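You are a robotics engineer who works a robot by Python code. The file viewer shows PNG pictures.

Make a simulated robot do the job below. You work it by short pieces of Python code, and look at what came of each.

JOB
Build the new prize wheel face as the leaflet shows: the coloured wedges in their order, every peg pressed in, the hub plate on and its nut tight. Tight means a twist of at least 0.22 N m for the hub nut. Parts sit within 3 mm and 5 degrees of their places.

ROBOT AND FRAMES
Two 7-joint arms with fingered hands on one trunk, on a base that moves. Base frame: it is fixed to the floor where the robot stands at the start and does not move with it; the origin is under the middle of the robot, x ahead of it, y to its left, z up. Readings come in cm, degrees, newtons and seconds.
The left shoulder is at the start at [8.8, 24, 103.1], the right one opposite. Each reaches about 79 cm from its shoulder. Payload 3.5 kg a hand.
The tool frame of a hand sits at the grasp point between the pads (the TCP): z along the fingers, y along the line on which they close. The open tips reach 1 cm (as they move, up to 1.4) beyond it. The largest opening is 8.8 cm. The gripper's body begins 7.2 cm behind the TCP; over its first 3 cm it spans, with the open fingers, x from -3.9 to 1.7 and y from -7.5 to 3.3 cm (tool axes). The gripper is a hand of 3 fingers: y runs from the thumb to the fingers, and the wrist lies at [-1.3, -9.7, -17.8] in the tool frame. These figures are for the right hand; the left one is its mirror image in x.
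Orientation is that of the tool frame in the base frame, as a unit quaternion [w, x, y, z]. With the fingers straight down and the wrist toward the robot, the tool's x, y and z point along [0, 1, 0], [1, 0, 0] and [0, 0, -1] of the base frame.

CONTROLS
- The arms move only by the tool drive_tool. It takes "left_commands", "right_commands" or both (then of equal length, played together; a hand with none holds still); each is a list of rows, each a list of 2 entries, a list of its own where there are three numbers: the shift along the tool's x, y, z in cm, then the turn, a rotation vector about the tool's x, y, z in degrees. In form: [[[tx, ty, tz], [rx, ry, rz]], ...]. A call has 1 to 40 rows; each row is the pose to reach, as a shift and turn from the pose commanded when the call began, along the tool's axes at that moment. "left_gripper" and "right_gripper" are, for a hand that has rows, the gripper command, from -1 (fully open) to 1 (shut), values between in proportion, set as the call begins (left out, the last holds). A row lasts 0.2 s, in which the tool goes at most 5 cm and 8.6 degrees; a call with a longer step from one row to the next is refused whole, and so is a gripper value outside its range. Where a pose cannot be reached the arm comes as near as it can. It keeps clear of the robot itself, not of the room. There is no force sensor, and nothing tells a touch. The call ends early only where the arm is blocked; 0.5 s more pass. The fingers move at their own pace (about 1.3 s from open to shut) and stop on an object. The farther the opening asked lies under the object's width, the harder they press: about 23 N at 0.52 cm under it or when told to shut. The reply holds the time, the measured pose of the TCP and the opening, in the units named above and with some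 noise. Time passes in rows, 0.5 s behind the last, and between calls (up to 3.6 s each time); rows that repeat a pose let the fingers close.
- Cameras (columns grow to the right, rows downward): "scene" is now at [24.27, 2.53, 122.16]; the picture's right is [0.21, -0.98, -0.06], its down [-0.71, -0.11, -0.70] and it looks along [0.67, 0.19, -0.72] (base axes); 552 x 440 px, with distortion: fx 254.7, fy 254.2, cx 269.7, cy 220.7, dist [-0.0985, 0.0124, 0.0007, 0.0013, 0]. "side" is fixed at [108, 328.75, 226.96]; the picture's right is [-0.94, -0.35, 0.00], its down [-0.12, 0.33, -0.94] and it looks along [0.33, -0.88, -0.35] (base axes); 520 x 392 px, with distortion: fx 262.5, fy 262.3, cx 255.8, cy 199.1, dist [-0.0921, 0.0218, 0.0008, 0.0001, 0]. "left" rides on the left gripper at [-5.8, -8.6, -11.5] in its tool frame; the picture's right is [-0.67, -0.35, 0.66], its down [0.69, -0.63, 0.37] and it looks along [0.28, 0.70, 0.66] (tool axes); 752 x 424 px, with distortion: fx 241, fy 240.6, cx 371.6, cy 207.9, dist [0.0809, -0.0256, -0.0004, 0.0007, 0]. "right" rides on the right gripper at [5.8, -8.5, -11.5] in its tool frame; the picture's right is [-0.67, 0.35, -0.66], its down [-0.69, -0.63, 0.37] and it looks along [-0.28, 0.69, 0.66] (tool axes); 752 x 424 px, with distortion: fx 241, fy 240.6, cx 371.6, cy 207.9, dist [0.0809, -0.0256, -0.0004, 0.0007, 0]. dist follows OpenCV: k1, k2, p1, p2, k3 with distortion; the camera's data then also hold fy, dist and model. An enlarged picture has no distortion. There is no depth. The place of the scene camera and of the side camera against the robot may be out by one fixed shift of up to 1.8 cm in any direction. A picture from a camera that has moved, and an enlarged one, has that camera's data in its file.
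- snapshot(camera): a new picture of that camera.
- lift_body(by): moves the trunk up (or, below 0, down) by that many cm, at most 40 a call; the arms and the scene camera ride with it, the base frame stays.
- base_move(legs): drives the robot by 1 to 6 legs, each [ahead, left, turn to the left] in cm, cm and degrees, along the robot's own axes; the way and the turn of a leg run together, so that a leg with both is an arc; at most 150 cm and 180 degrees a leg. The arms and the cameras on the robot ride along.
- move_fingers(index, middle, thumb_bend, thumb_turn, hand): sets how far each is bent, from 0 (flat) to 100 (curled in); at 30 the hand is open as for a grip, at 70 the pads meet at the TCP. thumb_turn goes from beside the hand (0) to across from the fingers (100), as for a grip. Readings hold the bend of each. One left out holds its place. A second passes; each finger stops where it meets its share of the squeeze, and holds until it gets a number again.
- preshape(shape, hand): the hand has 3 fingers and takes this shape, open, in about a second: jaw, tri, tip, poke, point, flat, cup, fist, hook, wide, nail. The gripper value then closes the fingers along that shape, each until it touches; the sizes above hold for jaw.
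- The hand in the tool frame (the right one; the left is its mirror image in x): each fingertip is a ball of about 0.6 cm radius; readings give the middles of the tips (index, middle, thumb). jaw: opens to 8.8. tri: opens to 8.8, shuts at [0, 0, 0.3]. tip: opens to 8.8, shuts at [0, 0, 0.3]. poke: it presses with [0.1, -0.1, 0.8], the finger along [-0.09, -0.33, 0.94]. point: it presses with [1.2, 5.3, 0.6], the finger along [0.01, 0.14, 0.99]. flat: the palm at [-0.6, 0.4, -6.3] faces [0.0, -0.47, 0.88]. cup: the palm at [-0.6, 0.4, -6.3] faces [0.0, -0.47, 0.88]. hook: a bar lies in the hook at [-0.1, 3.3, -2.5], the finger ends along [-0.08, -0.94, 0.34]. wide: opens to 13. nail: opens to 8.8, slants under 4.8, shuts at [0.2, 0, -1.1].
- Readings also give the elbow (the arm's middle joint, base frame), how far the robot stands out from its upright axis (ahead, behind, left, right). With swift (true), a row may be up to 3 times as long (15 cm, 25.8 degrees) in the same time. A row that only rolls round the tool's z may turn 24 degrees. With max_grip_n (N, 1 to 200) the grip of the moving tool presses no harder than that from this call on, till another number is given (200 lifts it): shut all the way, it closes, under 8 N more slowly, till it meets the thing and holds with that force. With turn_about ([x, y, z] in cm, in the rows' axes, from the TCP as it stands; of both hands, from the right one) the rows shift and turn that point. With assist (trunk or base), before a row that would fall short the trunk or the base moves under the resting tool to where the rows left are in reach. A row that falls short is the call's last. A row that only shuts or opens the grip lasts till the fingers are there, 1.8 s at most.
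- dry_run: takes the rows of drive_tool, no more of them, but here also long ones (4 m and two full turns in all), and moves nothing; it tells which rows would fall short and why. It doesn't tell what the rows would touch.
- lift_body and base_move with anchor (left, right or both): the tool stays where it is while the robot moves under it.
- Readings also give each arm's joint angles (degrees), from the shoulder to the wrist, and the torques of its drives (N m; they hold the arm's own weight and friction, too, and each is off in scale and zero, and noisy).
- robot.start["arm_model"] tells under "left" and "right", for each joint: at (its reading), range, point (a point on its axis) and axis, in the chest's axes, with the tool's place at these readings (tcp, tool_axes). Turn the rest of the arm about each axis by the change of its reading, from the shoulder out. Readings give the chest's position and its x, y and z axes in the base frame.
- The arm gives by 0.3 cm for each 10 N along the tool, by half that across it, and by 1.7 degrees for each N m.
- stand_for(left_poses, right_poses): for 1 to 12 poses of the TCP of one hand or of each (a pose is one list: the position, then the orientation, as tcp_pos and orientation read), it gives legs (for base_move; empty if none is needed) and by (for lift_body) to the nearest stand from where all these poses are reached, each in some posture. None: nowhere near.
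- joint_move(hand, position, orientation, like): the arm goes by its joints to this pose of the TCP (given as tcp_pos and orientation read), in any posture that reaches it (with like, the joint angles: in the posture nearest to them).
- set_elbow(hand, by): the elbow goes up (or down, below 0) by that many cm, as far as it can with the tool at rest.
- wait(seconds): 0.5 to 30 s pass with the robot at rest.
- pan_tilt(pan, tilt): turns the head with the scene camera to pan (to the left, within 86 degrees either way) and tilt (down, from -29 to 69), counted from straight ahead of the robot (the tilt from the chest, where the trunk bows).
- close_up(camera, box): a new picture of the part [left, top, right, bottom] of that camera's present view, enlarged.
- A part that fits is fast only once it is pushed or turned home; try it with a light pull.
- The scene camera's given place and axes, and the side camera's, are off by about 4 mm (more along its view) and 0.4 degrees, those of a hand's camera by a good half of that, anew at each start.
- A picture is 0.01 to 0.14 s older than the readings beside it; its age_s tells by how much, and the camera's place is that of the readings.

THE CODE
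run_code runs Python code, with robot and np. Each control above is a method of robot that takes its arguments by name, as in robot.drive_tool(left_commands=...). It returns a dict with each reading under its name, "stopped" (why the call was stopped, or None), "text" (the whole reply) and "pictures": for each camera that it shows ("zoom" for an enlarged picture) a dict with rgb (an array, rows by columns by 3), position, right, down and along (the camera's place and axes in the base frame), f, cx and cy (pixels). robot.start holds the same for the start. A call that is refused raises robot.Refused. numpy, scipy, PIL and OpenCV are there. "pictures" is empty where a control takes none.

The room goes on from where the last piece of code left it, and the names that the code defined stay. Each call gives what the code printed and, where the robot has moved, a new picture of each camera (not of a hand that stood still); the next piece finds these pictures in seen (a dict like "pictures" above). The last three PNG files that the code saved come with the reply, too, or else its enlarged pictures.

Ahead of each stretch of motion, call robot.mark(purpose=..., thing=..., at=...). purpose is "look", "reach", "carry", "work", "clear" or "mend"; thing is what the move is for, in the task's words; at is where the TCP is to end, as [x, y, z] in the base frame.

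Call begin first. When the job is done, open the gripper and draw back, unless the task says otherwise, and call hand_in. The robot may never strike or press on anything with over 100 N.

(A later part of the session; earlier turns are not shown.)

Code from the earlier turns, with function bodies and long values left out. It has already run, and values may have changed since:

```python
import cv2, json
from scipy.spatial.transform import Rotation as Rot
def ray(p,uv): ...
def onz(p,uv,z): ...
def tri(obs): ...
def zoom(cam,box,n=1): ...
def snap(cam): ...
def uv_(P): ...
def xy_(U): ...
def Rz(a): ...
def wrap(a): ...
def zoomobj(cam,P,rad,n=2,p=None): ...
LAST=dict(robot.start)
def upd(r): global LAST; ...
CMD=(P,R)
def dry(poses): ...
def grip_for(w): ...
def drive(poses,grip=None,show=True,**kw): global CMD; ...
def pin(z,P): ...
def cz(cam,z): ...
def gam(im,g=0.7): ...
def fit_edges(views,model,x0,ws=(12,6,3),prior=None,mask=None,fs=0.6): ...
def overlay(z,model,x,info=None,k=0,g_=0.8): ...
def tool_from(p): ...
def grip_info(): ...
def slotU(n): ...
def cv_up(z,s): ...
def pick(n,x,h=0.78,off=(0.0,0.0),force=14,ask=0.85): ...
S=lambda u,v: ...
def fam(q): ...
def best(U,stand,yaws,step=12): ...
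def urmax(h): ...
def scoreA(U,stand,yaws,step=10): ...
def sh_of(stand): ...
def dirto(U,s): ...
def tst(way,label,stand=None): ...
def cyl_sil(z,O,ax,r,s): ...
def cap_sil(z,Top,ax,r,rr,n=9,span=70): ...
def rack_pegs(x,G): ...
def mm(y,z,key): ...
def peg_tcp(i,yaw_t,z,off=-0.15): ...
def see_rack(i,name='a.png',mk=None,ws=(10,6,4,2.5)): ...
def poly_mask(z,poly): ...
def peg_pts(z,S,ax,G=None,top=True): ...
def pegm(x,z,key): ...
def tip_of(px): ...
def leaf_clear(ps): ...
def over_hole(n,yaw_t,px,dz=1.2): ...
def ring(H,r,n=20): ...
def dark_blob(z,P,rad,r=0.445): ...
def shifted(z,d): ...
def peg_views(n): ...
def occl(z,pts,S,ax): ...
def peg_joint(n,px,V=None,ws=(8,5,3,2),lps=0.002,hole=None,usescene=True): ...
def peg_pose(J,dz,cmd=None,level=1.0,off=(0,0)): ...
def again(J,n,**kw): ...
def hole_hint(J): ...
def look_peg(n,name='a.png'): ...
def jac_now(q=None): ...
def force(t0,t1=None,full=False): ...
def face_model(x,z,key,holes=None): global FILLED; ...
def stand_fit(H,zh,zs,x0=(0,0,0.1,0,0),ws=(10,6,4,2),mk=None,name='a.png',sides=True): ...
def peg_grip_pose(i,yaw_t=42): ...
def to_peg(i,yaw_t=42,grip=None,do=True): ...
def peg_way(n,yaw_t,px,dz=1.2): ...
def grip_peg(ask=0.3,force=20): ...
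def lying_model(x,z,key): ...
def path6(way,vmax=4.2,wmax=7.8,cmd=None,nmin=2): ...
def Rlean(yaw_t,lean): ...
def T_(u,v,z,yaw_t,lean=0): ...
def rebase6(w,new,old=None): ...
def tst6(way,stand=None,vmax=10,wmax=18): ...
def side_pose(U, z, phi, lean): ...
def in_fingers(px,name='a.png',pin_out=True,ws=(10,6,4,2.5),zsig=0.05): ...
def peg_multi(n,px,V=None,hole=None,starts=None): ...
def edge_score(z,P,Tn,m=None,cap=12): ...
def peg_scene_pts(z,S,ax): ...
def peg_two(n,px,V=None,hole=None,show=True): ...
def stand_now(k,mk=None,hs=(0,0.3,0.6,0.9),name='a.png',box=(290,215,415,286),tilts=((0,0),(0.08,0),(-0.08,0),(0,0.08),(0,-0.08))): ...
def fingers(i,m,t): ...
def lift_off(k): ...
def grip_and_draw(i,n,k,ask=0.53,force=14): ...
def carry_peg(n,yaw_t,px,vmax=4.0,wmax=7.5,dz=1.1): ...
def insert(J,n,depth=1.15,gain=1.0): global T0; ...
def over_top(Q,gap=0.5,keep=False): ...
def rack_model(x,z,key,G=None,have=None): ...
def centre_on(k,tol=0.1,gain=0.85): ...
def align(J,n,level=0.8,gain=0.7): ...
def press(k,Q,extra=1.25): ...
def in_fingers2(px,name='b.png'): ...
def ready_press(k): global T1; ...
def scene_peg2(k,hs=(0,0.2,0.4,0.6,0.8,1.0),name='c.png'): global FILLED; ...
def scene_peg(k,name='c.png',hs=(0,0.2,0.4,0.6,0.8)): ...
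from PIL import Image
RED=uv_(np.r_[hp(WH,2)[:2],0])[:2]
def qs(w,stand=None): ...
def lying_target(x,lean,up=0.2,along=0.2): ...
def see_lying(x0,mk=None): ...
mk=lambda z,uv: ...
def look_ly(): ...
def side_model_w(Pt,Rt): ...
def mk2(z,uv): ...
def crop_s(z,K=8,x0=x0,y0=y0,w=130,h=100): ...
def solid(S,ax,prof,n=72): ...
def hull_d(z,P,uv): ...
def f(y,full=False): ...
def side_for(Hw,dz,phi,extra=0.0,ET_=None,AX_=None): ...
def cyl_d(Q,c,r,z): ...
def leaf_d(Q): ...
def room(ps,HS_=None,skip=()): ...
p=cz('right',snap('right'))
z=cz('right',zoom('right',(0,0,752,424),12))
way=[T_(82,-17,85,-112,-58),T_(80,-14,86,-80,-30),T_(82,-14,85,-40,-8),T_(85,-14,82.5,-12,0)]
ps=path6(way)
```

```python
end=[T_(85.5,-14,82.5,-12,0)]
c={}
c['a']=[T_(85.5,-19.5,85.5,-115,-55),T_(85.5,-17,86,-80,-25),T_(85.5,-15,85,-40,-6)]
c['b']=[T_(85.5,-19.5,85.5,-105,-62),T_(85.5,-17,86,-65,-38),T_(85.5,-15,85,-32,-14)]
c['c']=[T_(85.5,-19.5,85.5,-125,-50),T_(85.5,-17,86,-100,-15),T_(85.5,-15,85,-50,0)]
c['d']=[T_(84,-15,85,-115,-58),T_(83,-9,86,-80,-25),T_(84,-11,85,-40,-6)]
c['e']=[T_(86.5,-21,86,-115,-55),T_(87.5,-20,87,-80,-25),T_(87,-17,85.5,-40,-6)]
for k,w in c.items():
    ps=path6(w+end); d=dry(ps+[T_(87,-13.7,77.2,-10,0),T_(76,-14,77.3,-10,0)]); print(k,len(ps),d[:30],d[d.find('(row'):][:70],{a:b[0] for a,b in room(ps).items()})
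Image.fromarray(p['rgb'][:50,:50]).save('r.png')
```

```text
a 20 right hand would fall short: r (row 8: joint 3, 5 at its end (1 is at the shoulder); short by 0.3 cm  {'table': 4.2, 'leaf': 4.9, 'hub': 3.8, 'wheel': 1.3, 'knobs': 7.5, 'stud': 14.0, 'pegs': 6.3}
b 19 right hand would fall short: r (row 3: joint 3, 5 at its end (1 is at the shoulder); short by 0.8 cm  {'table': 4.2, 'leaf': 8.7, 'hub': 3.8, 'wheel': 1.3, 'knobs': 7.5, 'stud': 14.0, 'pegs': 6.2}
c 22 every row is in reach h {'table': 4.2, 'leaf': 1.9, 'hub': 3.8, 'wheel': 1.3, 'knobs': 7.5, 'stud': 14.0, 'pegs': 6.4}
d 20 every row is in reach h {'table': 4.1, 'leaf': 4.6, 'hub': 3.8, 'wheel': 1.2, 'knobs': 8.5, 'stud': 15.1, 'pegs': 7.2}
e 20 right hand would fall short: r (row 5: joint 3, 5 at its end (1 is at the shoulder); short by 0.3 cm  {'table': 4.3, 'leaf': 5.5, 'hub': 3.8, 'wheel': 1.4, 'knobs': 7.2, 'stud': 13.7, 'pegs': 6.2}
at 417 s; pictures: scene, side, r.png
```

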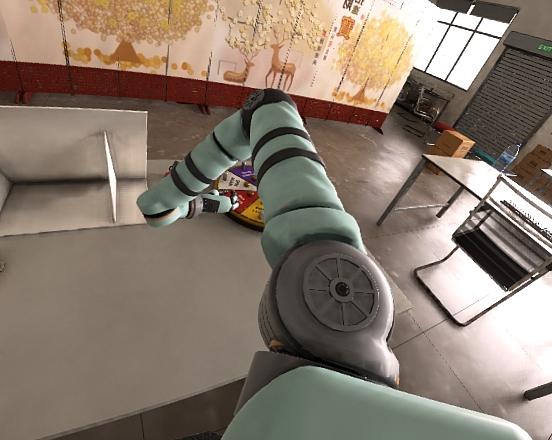

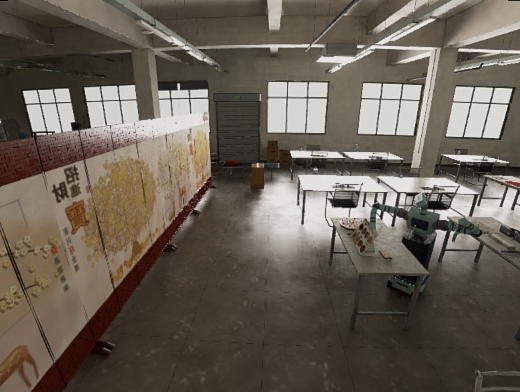

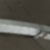

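```python
w=[T_(83.3,-15,85,-117,-57),T_(82,-8.5,85.5,-82,-24),T_(83.3,-11,84.5,-40,-5)]+end
ps=path6(w); d=dry(ps+[T_(87,-13.7,77.2,-10,0),T_(76,-14,77.3,-10,0)]); print(d,{a:b[0] for a,b in room(ps).items()})
assert d.startswith('every row')
robot.mark(purpose='mend',thing='peg',at=[float(v) for v in ps[-1][0]])
r=drive(ps,grip=grip_for(5.6))
zh=cz('right',zoom('right',(220,150,420,263),6)); Image.fromarray(gam(zh['rgb'],0.7)).save('a.png')
zs=cz('scene',zoomobj('scene',np.array([*xy_([88,-11]),77.5]),6,8)); Image.fromarray(gam(cv_up(zs,2)['rgb'],0.8)).save('b.png')
```

```text
every row is in reach {'table': 4.1, 'leaf': 5.3, 'hub': 3.8, 'wheel': 1.2, 'knobs': 8.6, 'stud': 15.2, 'pegs': 7.1}
TEXT: ["right joints allow a turn about the tool's z of: [290.0, -40.0]"]
meas-cmd [ 0.06  0.1  -0.03] [ 0.09 -0.08  0.  ]
t 421.4 tcp [85.7  13.21 82.47] uv [ 85.59 -13.92] yaw(base) 6.0 w 5.42 base [16.59 -4.53 45.  ] elbow [ 61. -35. 112.] chest z 104.46 
 q [113.7, 120.9, -120.8, 118.9, -147.6, 71.7, -107.3] tq [4.04, -0.99, 6.31, -1.17, -0.17, -0.16, 0.15] 
 tips [[0.55, 3.46, 0.35], [-1.02, 3.43, 0.23], [0.01, -3.41, 0.28]] [45.0, 44.0, 46.0, 100.0]
at 421 s; pictures: scene, right, side, a.png, b.png
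```

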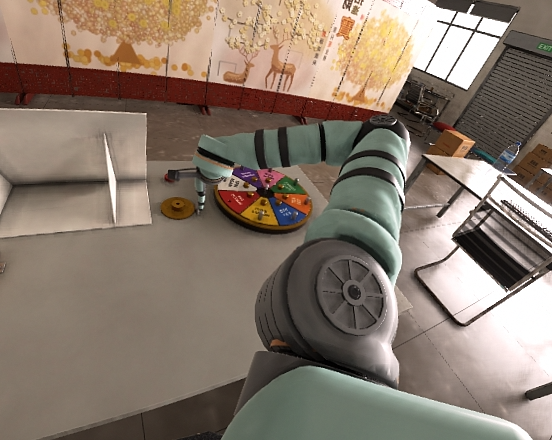

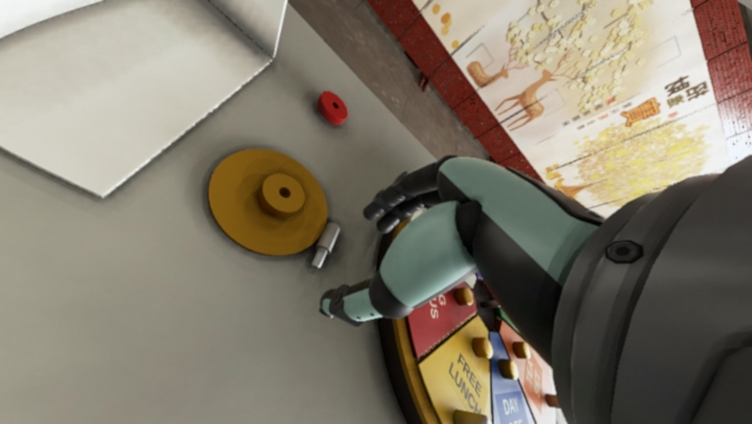

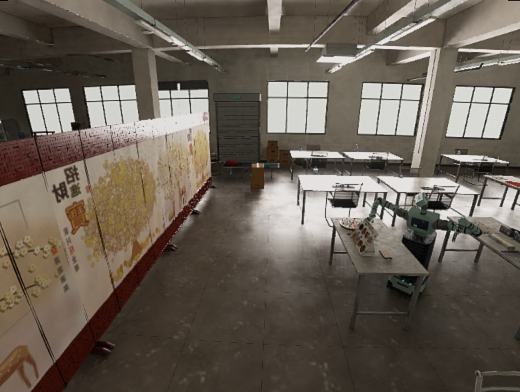

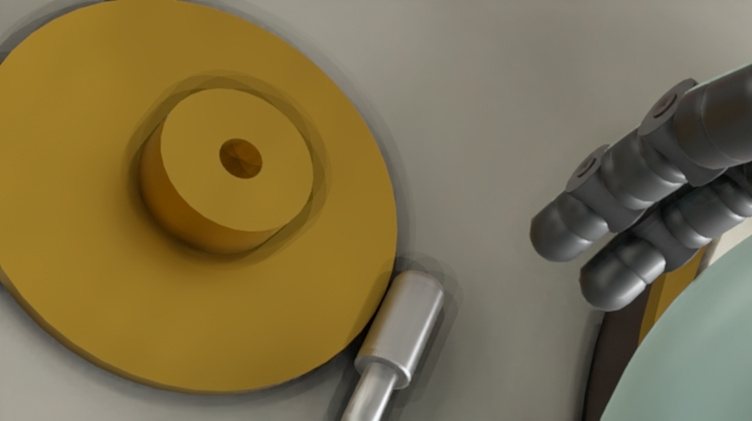

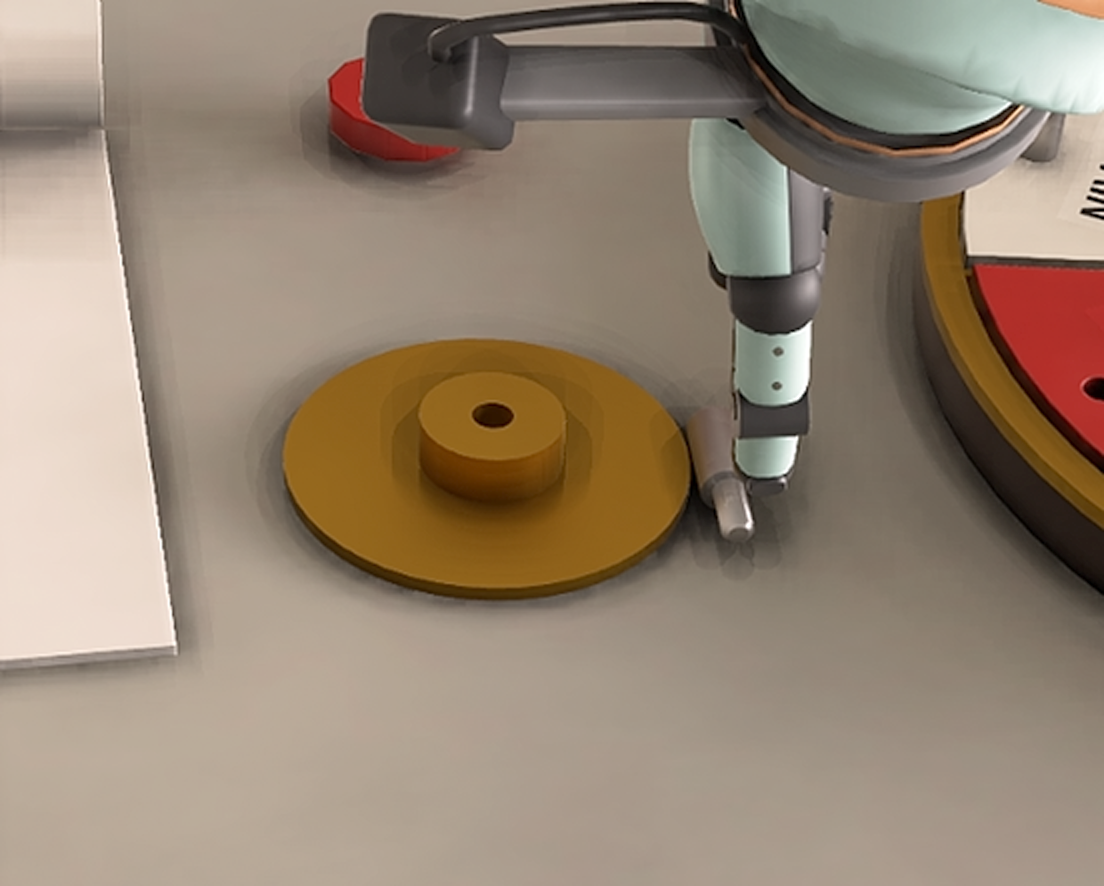

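```python
p=snap('right'); Pt,Rt=tool_from(p); print(uv_(Pt),uv_(CMD[0]))
S0=onz(zh,np.array([383.,373]),77.05); T0_=onz(zh,np.array([424.,282]),77.05); a=S0-T0_; print(uv_(S0),uv_(T0_),np.linalg.norm(a))
zp=cz('right',zoom('right',(265,210,390,281),8))
x0=np.r_[S0[:2],np.degrees(np.arctan2(a[1],a[0])),77.05]
xp,info=fit_edges([zp],lying_model,x0,ws=(9,5,3)); print('peg',xp,uv_(np.r_[xp[:2],0]),xp[2]-18,info['inl'],info['n'],info['rms'])
Image.fromarray(overlay(zp,lying_model,xp)).save('a.png')
# hub plate
zH=cz('right',zoom('right',(165,135,395,265),8))
def hub_model(x,z,key,G=None):
    c=np.array([x[0],x[1],0]); zt_,th,zb,R_,rb,rh=x[2:8]; cam=np.array(z['position']); e=cam-c; a0=np.arctan2(e[1],e[0]); P=[];Tn=[]
    def arc(r,zz,a1,a2,n):
        a=a0+np.radians(np.linspace(a1,a2,n)); P.append(c+np.c_[r*np.cos(a),r*np.sin(a),0*a+zz]); Tn.append(np.c_[-np.sin(a),np.cos(a),0*a])
    arc(R_,zt_+th,75,285,24); arc(R_,zt_,-60,60,14); arc(R_,zt_+th,-50,50,10); arc(rb,zb,-90,270,24); arc(rb,zt_+th,-60,60,8); arc(rh,zb,-90,270,14)
    return np.vstack(P),np.vstack(Tn),None
hc=tri([zh,zs],[np.array([240.5,158.5]),np.array([493,415.])/2-0.25]) if False else None
def tri2(za,ua,zb,ub):
    o1,o2=np.array(za['position']),np.array(zb['position']); r1,r2=ray(za,np.array(ua,float))[0],ray(zb,np.array(ub,float))[0]
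    t=np.linalg.lstsq(np.c_[r1,-r2],o2-o1,rcond=None)[0]; return (o1+t[0]*r1),(o2+t[1]*r2)
hc,hc2=tri2(zh,[240.5,158.5],zs,np.array([493,415.])/2-0.25); print('boss hole',uv_(hc),uv_(hc2))
print('peg pin end by two cams',[uv_(q) for q in tri2(zp,pin(zp,np.r_[xp[:2],xp[3]]+1.5*(Rz(xp[2])@[1,0,0]))[0],zs,np.array([738,534.])/2-0.25)])
x,info=fit_edges([zH],lambda x,z,k:hub_model(np.r_[x[:2],xp[3]-0.65,x[2:]],z,k),[hc[0],hc[1],0.3,hc[2],4.25,1.5,0.43],ws=(14,8,4,2.5)); HUBX=np.r_[x[:2],xp[3]-0.65,x[2:]]
print('hub',HUBX.round(3),uv_(np.r_[x[:2],0]),info['inl'],info['n'],info['rms'])
Image.fromarray(overlay(zH,hub_model,HUBX)).save('b.png')
zN=cz('right',zoom('right',(270,72,395,143),8)); Image.fromarray(gam(zN['rgb'],0.7)).save('c.png')
VIEW_HUB=dict(zH=zH,zN=zN,zs=zs,Pt=Pt,Rt=Rt)
```

```text
[ 85.41 -14.    82.63] [ 85.5 -14.   82.5]
[ 87.33 -14.22  77.05] [ 89.97 -14.39  77.05] 2.646797708474498
peg [  87.55   13.45 -165.8    76.83] [ 87.42 -14.26   0.  ] -183.80269834087656 41 59 0.7483327791586716
boss hole [89.46 -9.12 78.  ] [89.51 -8.79 77.99]
peg pin end by two cams [array([ 85.69, -13.93,  77.36]), array([ 85.63, -13.59,  77.19])]
hub [88.23 19.   76.18 -0.01 77.54  4.68  1.91  0.47] [89.79 -9.19  0.  ] 70 75 0.3092399400419621
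at 421 s; pictures: a.png, b.png, c.png
```

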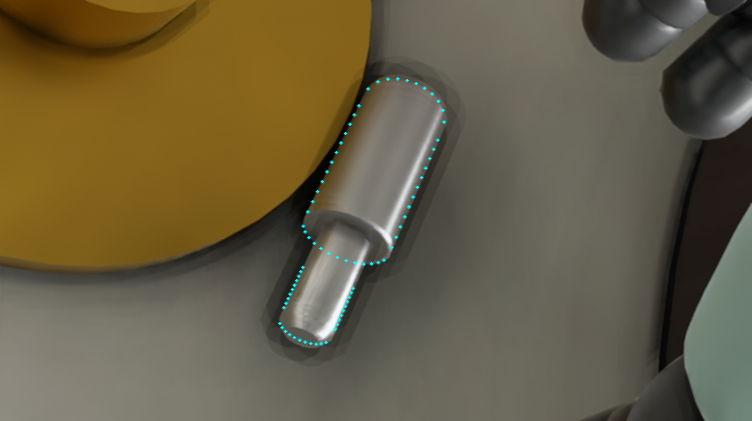

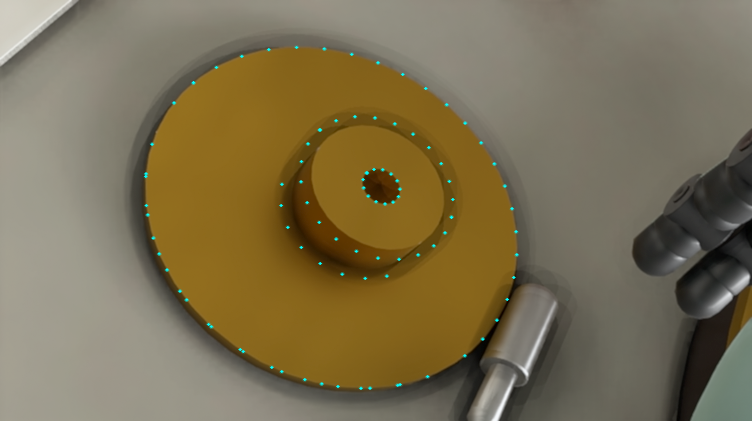

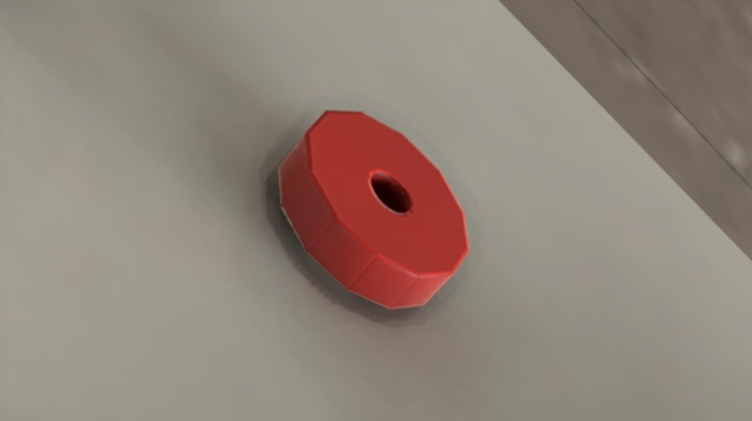

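```python
mz=lambda x,z,key: lying_model(np.r_[x,77.18],z,key)
S0=onz(zp,pin(zp,np.r_[xp[:2],xp[3]])[0],77.18)
x,info=fit_edges([zp],mz,np.r_[S0[:2],xp[2]],ws=(6,4,2.5)); xp=np.r_[x,77.18]; print(xp,info['inl'],info['n'],info['rms'])
Image.fromarray(overlay(zp,lying_model,xp)).save('a.png')
dh=-(Rz(xp[2])@[1,0,0]); MID=np.array([xp[0],xp[1],xp[3]])+0.55*dh+(CMD[0]-Pt); YA=wrap(xp[2]+180-18); print(uv_(MID),YA)
m=uv_(MID)
for U in [(79,-10),(78,-7),(76,-6),(76,-11)]:
    out=[]
    for y1 in (-4,-15,-30):
        yw=y1-90
        way=[T_(m[0],m[1],77.5,YA),T_(*U,77.5,y1),T_(*U,80,y1),T_(*U,80,yw),T_(*U,76.2,yw,5),T_(*U,79,yw,5),T_(U[0]+2,U[1]-3,83,(yw-130)/2,-42),side_pose(RED+[-2,1.6],83.6,-42,12),side_pose(RED,83.4,-42,12),side_pose(RED,81.5,-42,12)]
        out.append((y1,tst6(way,vmax=10,wmax=16)[:22]))
    print(U,out)
```

```text
[  87.34   13.53 -165.81   77.18] 51 64 0.34758292968239035
[ 87.89 -14.16  77.05] -3.8147344947638544
(79, -10) [(-4, 'ok'), (-15, 'ok'), (-30, 'ok')]
(78, -7) [(-4, 'ok'), (-15, 'ok'), (-30, 'ok')]
(76, -6) [(-4, 'ok'), (-15, 'ok'), (-30, 'ok')]
(76, -11) [(-4, 'ok'), (-15, 'ok'), (-30, 'ok')]
at 421 s; pictures: scene, side, a.png
```

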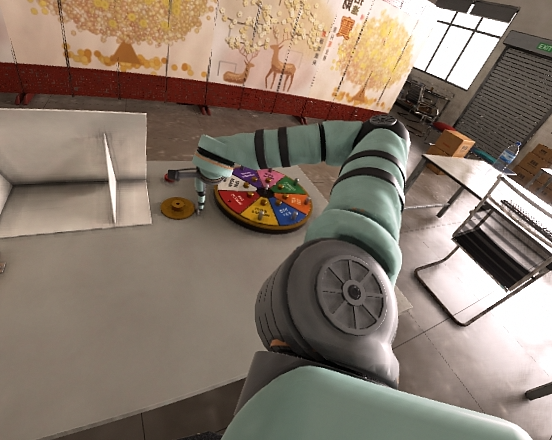

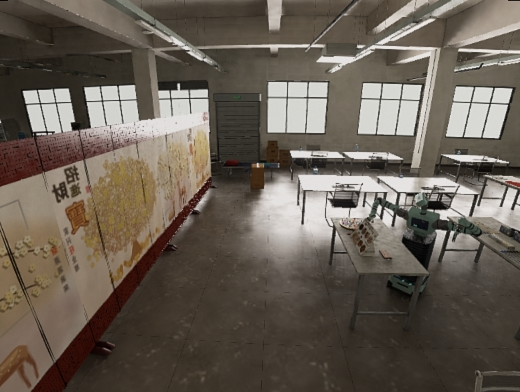

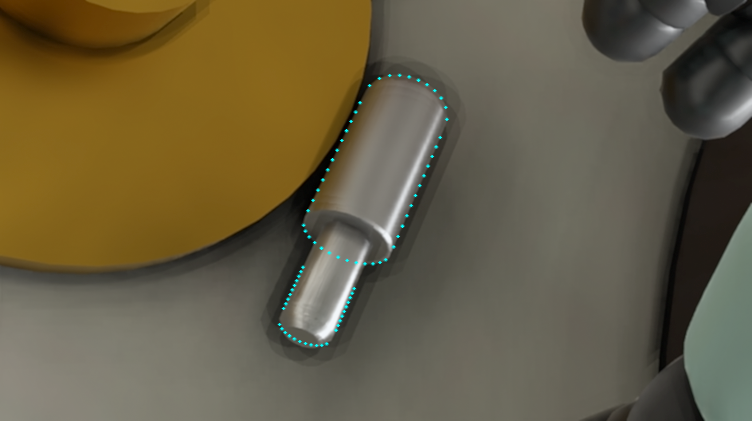

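```python
RA=lambda yw: Rlean(yw,0)@Rot.from_euler('x',-3,degrees=True).as_matrix()
R=RA(YA); Pg=MID+R@[0.08,-0.05,0]; Pg[2]=77.47; print(uv_(Pg),R[:,1])
ps=path6([(Pg+[0,0,2.0],R),(Pg,R)],vmax=2.0); d=dry(ps); print(d,len(ps)); assert d.startswith('every row')
robot.mark(purpose='mend',thing='peg',at=[float(v) for v in Pg])
T0=LAST['right_joint torques']
r=drive(ps,show=False); grip_info()
def look2(c=None,box=(290,195,450,295),rad=4):
    zh=cz('right',zoom('right',box,6)); Image.fromarray(gam(zh['rgb'],0.7)).save('a.png')
    zs=cz('scene',zoomobj('scene',CMD[0] if c is None else c,rad,8)); Image.fromarray(gam(cv_up(zs,3)['rgb'],0.8)[350:1000,400:1250]).save('b.png'); return zh,zs
zh,zs=look2(box=(290,195,480,310))
```

```text
[ 87.84 -14.08  77.47] [0.97 0.24 0.05]
every row is in reach 4
TEXT: ["right joints allow a turn about the tool's z of: [300.0, -30.0]"]
z 77.43 cmd 77.47 w 5.41 [[0.55, 3.46, 0.35], [-1.02, 3.43, 0.23], [0.01, -3.41, 0.28]] [45.0, 44.0, 46.0, 100.0]
at 422 s; pictures: scene, right, side, a.png, b.png
```

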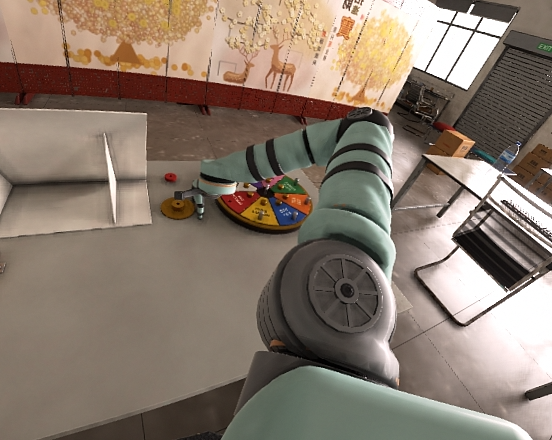

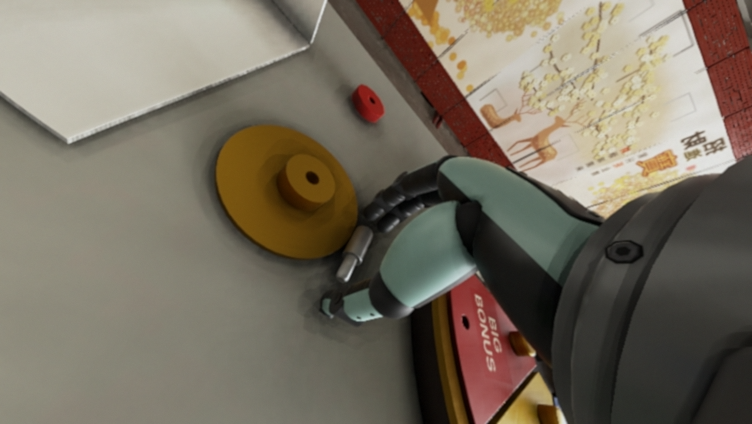

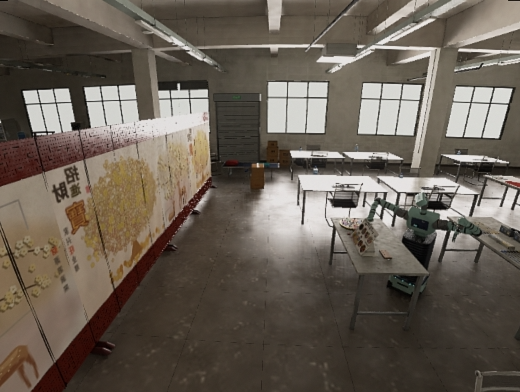

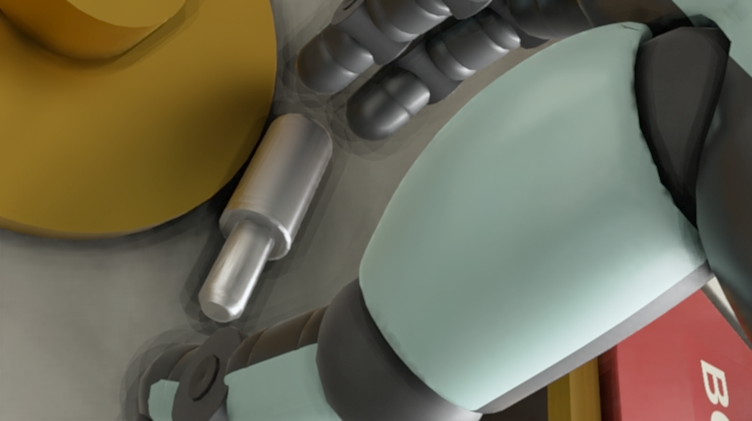

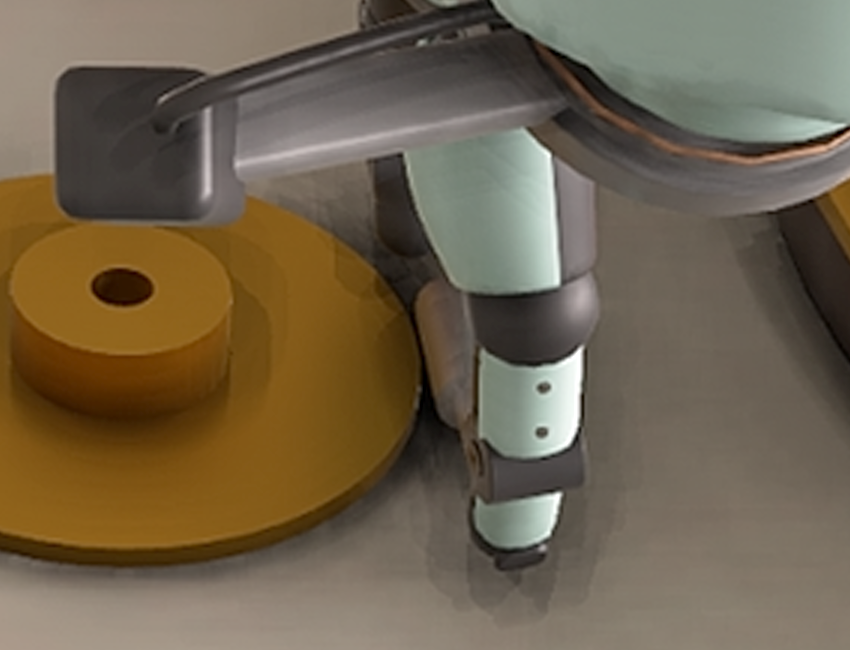

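```python
p=snap('right'); Pt,Rt=tool_from(p); print(uv_(Pt))
zp=cz('right',zoom('right',(295,218,420,289),8)); res=[]
for dx in (-0.15,0,0.15):
  for dy in (-0.15,0,0.15):
    x,info=fit_edges([zp],lying_model,np.r_[xp[:2]+[dx,dy],xp[2],77.1],ws=(9,5,3)); res.append((edge_score(zp,*lying_model(x,zp,None)[:2])+0.3*info['inl'],x,info))
res.sort(key=lambda r:-r[0])
for s,x,info in res[:3]:
    S=np.array([x[0],x[1],x[3]]); a=Rz(x[2])@[1,0,0]; print(round(s,1),x.round(2),info['inl'],'pin end',Rt.T@(S+1.5*a-Pt),'top',Rt.T@(S-2.6*a-Pt))
Image.fromarray(overlay(zp,lying_model,res[0][1])).save('a.png')
VIEW_HUB2=dict(zH=cz('right',zoom('right',(160,120,410,261),8)),zN=cz('right',zoom('right',(305,68,430,139),8)),Pt=Pt,Rt=Rt)
```

```text
[ 87.64 -14.15  77.45]
48.9 [  87.39   13.52 -165.92   77.04] 56 pin end [-0.02 -1.87  0.33] top [-0.03  2.23  0.52]
48.3 [  87.39   13.52 -165.92   77.04] 54 pin end [-0.02 -1.87  0.32] top [-0.03  2.23  0.52]
48.3 [  87.39   13.52 -165.92   77.04] 54 pin end [-0.02 -1.87  0.33] top [-0.03  2.23  0.52]
at 422 s; pictures: a.png
```

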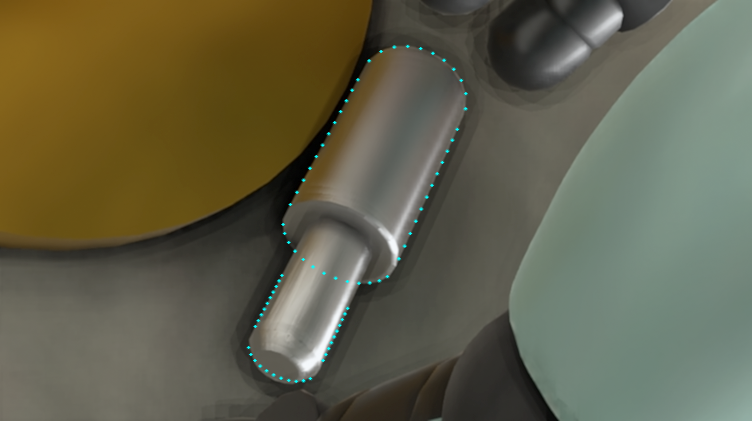

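```python
r=drive([CMD],grip=grip_for(3.3),max_grip_n=4,show=False); grip_info()
zh,zs=look2(box=(290,205,450,295))
```

```text
TEXT: ["right joints allow a turn about the tool's z of: [300.0, -30.0]"]
z 77.53 cmd 77.47 w 3.42 [[0.45, 2.41, 0.32], [-0.99, 2.53, 0.43], [0.06, -2.39, 0.39]] [53.0, 53.0, 56.0, 100.0]
at 424 s; pictures: scene, right, side, a.png, b.png
```

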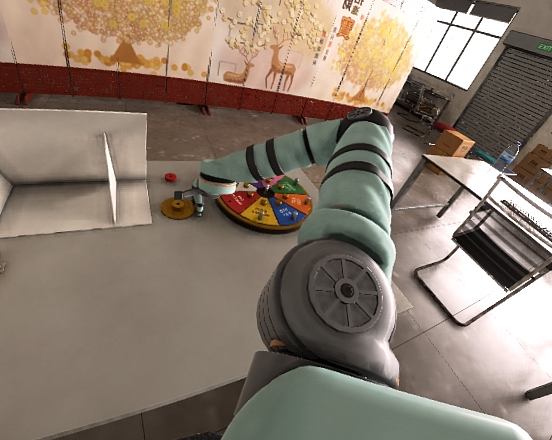

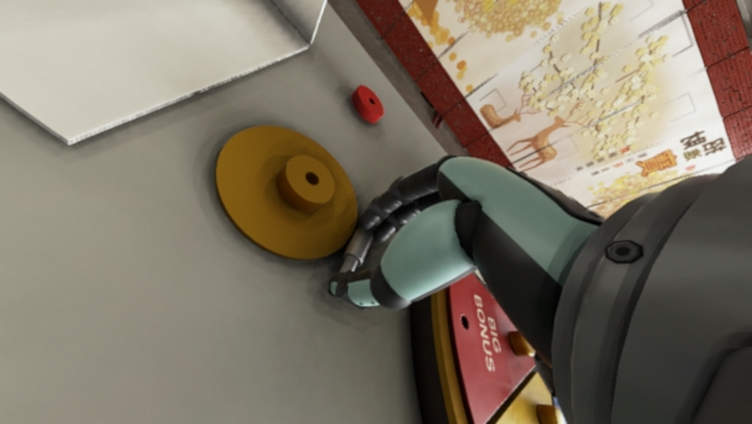

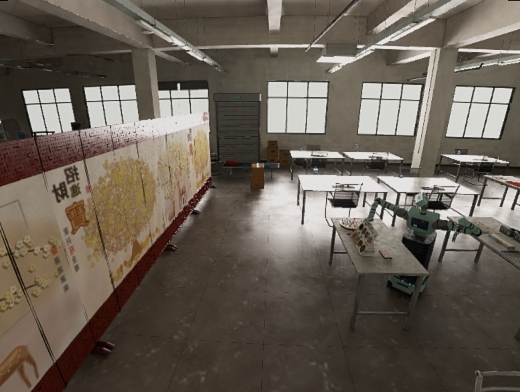

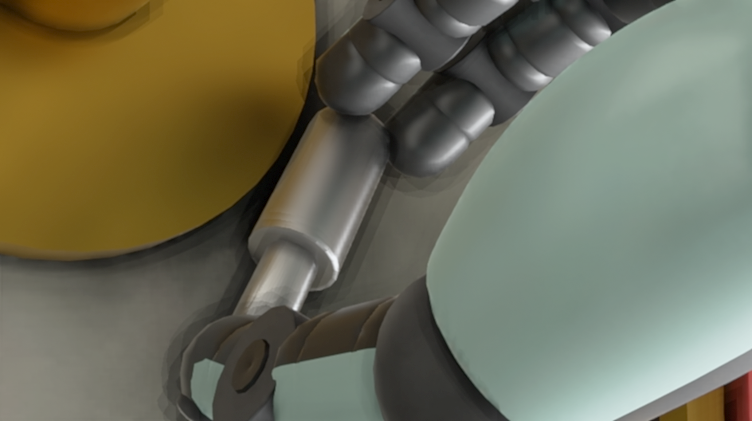

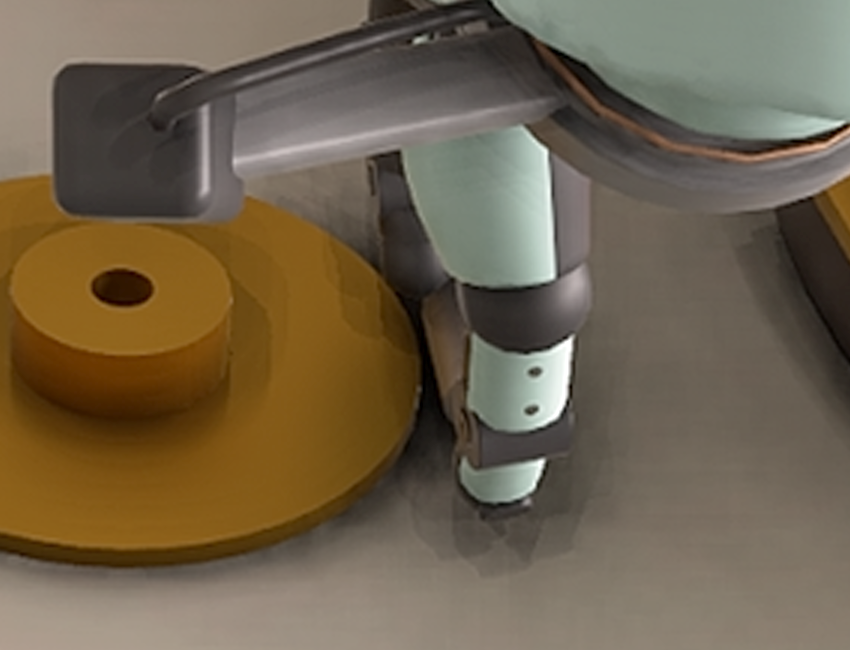

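```python
zc=CMD[0][2]+0.03; W=lambda u,v,z,yw:(np.array([*xy_([u,v]),z]),RA(yw))
way=[W(86.3,-14.45,zc,-4.5),W(82,-13.3,zc,-10),W(78,-9.5,zc-0.03,-20)]
ps=path6(way,vmax=1.8,wmax=4); d=dry(ps); print(d,len(ps)); assert d.startswith('every row')
robot.mark(purpose='mend',thing='peg',at=[float(v) for v in ps[-1][0]])
r=drive(ps,show=False); grip_info()
zh,zs=look2(box=(290,205,450,295))
```

```text
every row is in reach 8
TEXT: ["right joints allow a turn about the tool's z of: [280.0, -30.0]"]
z 77.41 cmd 77.47 w 3.19 [[0.51, 2.19, 0.34], [-0.85, 2.35, 0.2], [-0.04, -2.31, 0.36]] [55.0, 55.0, 56.0, 100.0]
at 426 s; pictures: scene, right, side, a.png, b.png
```

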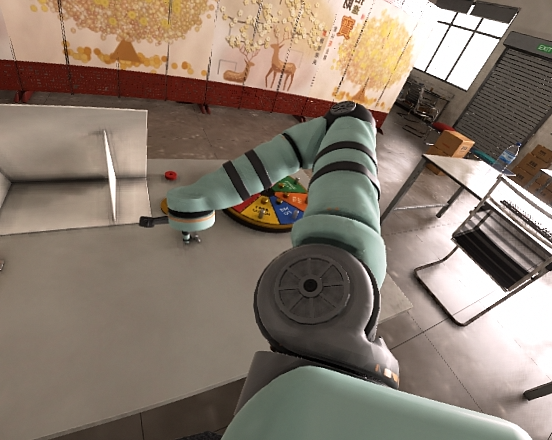

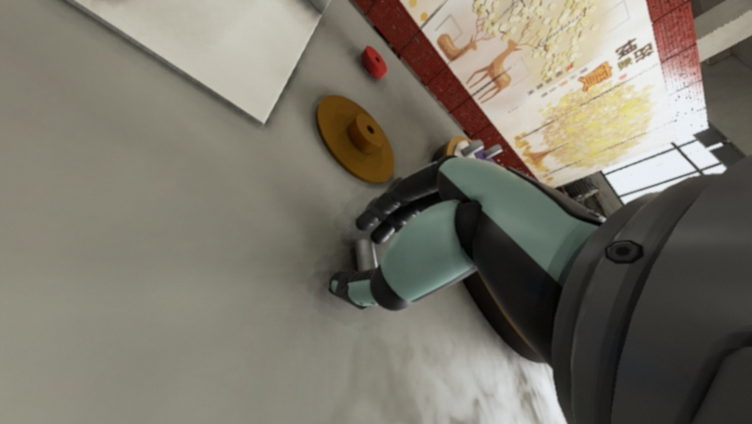

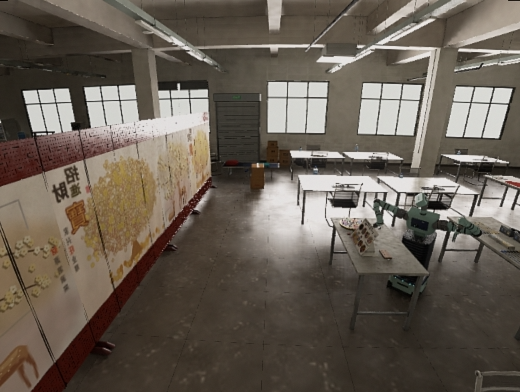

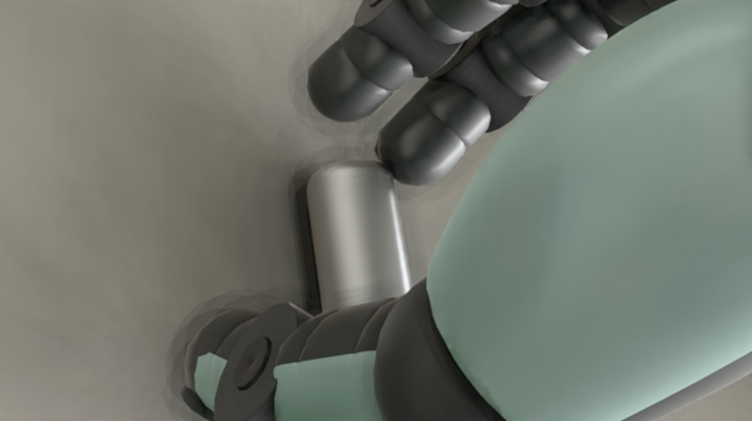

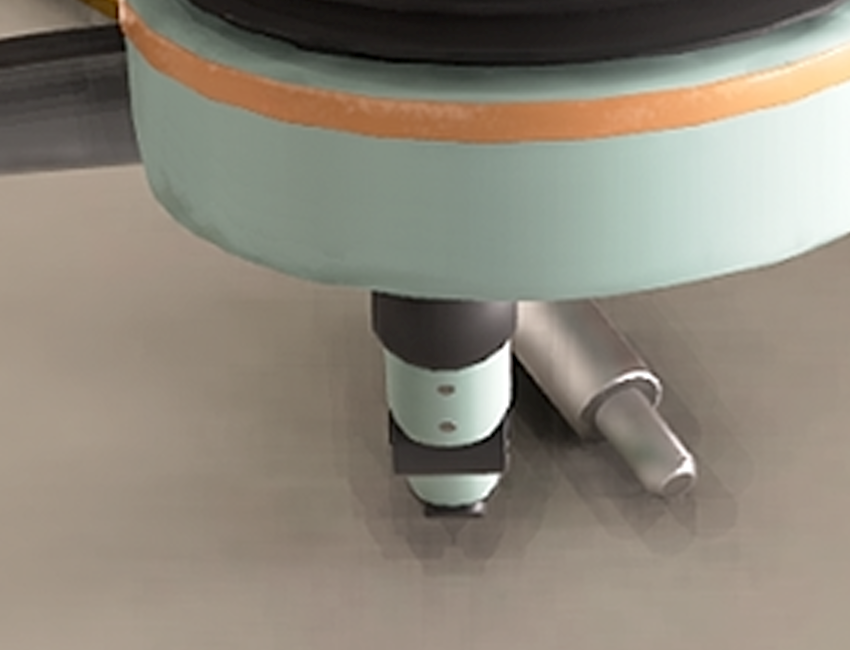

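```python
p=snap('right'); Pt,Rt=tool_from(p); print(uv_(Pt))
E=onz(zs,(np.array([675+400,483+350.])+0.5)/3-0.5,77.05); S0=onz(zs,(np.array([622+400,402+350.])+0.5)/3-0.5,77.05); a=E-S0; print(uv_(E),uv_(S0),np.linalg.norm(a))
mz=lambda x,z,key: lying_model(np.r_[x,77.05],z,key)
mks=lambda z,uv: (uv[:,1]*3-350>310)&(uv[:,0]*3-400>520)
x,info=fit_edges([zs],mz,np.r_[S0[:2],np.degrees(np.arctan2(a[1],a[0]))],ws=(5,3,2),mask=mks); xs=np.r_[x,77.05]; print('scene',xs,uv_(np.r_[xs[:2],0]),wrap(xs[2]+180-18),info['inl'],info['n'])
Image.fromarray(overlay(cv_up(zs,3),lying_model,xs)[350:1000,400:1250]).save('b.png')
mkh=lambda z,uv: (uv[:,1]<295)
x,info=fit_edges([zh],mz,xs[:3]+[0,-0.3,0],ws=(16,9,5,3),mask=mkh); xh=np.r_[x,77.05]; print('hand',xh,uv_(np.r_[xh[:2],0]),wrap(xh[2]+180-18),info['inl'],info['n'])
Image.fromarray(overlay(zh,lying_model,xh)).save('a.png')
```

```text
[77.88 -9.52 77.65]
[ 75.34 -11.26  77.05] [ 76.94 -10.89  77.05] 1.6428265056431854
scene [  76.59   13.57 -143.51   77.05] [ 77.03 -10.76   0.  ] 18.49040752578867 40 47
hand [  76.42   13.04 -145.77   77.05] [ 76.71 -11.21   0.  ] 16.230263753488316 14 24
at 426 s; pictures: b.png, a.png
```

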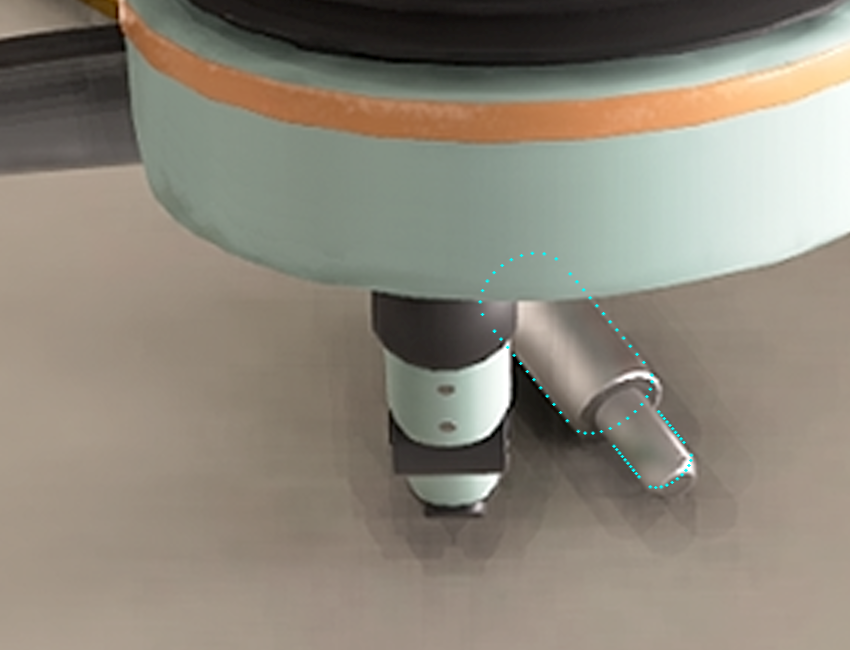

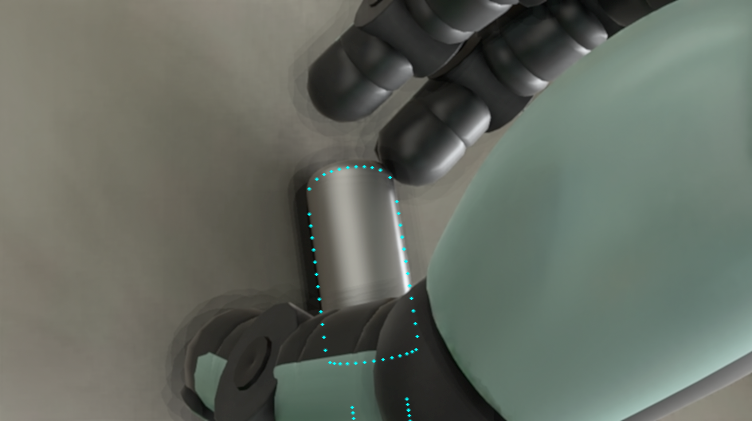

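```python
P,R=CMD
way=[(P+[0,0,1.3],R),T_(78.15,-10.6,80.2,-45),T_(78.25,-10.7,80.0,-73)]
ps=path6(way); d=dry(ps+[T_(78.25,-10.7,76,-73,5)]); print(d,len(ps),{a:b[0] for a,b in room(ps[1:]).items()}); assert d.startswith('every row')
robot.mark(purpose='mend',thing='peg',at=[float(v) for v in ps[-1][0]])
r=drive(ps,grip=grip_for(4.5),max_grip_n=5,show=False); grip_info()
r=upd(robot.preshape(shape='nail',hand='right')); grip_info()
zh,zs=look2(c=np.array([*xy_([78,-10.7]),78.5]),box=(260,195,450,310))
```

```text
every row is in reach 9 {'table': 1.6, 'leaf': 6.4, 'hub': 5.3, 'wheel': 7.7, 'knobs': 16.9, 'stud': 23.6, 'pegs': 13.4}
TEXT: ["right joints allow a turn about the tool's z of: [350.0, -110.0]"]
z 80.02 cmd 80.0 w 4.43 [[0.55, 2.81, 0.4], [-0.87, 2.78, 0.29], [0.02, -2.99, 0.34]] [49.0, 50.0, 50.0, 100.0]
z 80.03 cmd 80.0 w 8.0 [[0.11, 4.83, 0.23], [-0.79, -0.23, -3.58], [0.0, -4.9, 0.13]] [31.0, 90.0, 36.0, 98.0]
at 432 s; pictures: scene, right, side, a.png, b.png
```

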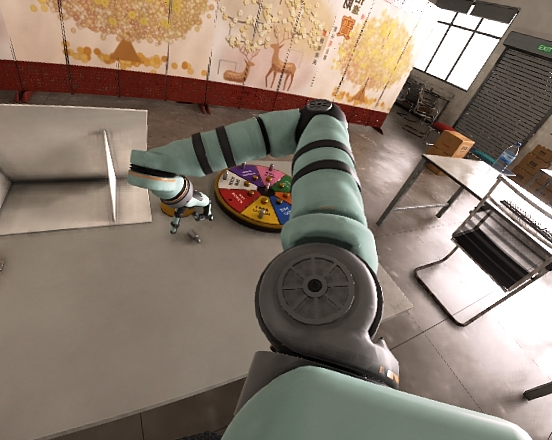

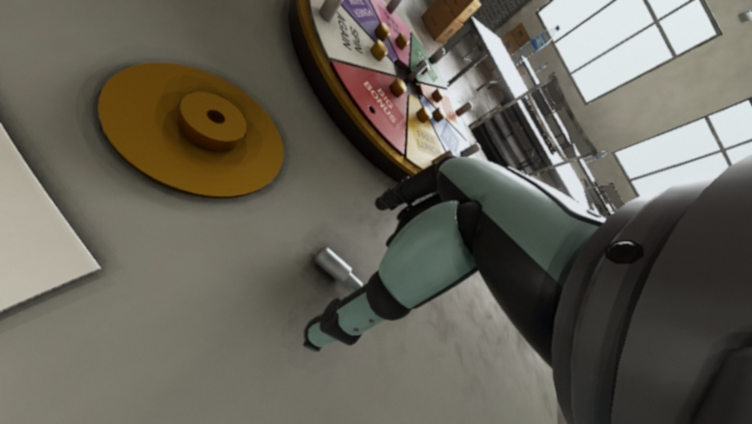

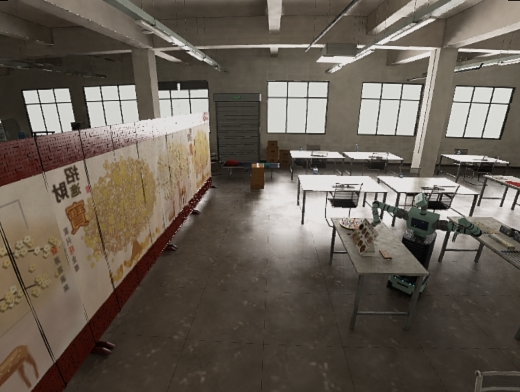

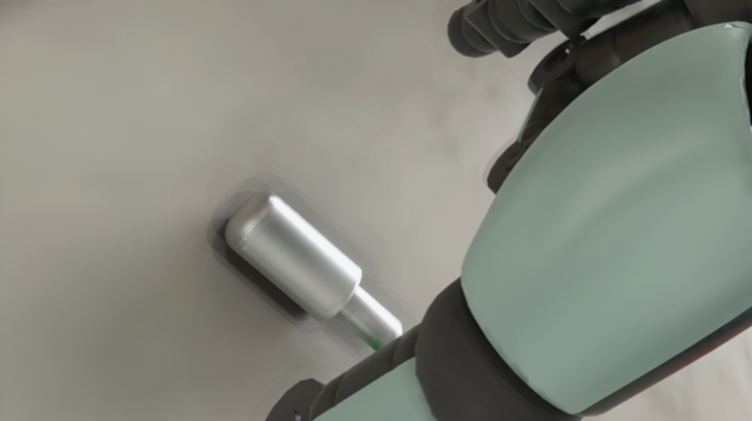

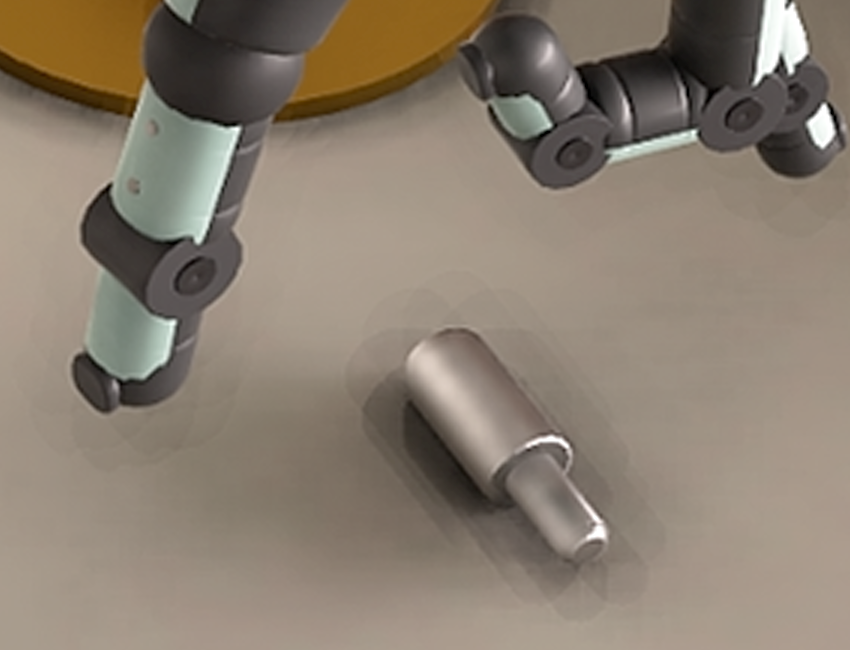

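```python
p=snap('right'); Pt,Rt=tool_from(p); print(uv_(Pt))
zp=cz('right',zoom('right',(275,228,400,299),8)); res=[]
mkp=lambda z,uv: uv[:,1]<440-0.75*(uv[:,0]-380)
for dx in (-0.2,0,0.2):
  for dy in (-0.2,0,0.2):
    x,info=fit_edges([zp],lying_model,np.r_[xh[:2]+[dx,dy],xh[2],77.05],ws=(12,7,4,3),mask=mkp); res.append((edge_score(zp,*lying_model(x,zp,None)[:2],mkp)+0.3*info['inl'],x,info))
res.sort(key=lambda r:-r[0]); print([(round(float(s),1),y.round(2).tolist(),i['inl']) for s,y,i in res[:3]]); xp=res[0][1]
Image.fromarray(overlay(zp,lying_model,xp)).save('c.png')
x,info=fit_edges([zs],mz,xs[:3],ws=(5,3,2)); xs=np.r_[x,77.05]; print('scene',xs,info['inl'],info['n'])
VIEW_HUB3=dict(zH=cz('right',zoom('right',(70,55,330,202),8)),Pt=Pt,Rt=Rt)
print(uv_(np.r_[xp[:2],xp[3]]),wrap(xp[2]+180-18))
```

```text
[ 78.24 -10.61  80.17]
[(45.7, [76.55, 13.17, -144.32, 77.08], 55), (45.7, [76.55, 13.17, -144.32, 77.08], 55), (45.7, [76.55, 13.17, -144.32, 77.08], 55)]
scene [  76.6    13.59 -143.63   77.05] 54 60
[ 76.87 -11.13  77.08] 17.68388345044596
at 438 s; pictures: c.png
```

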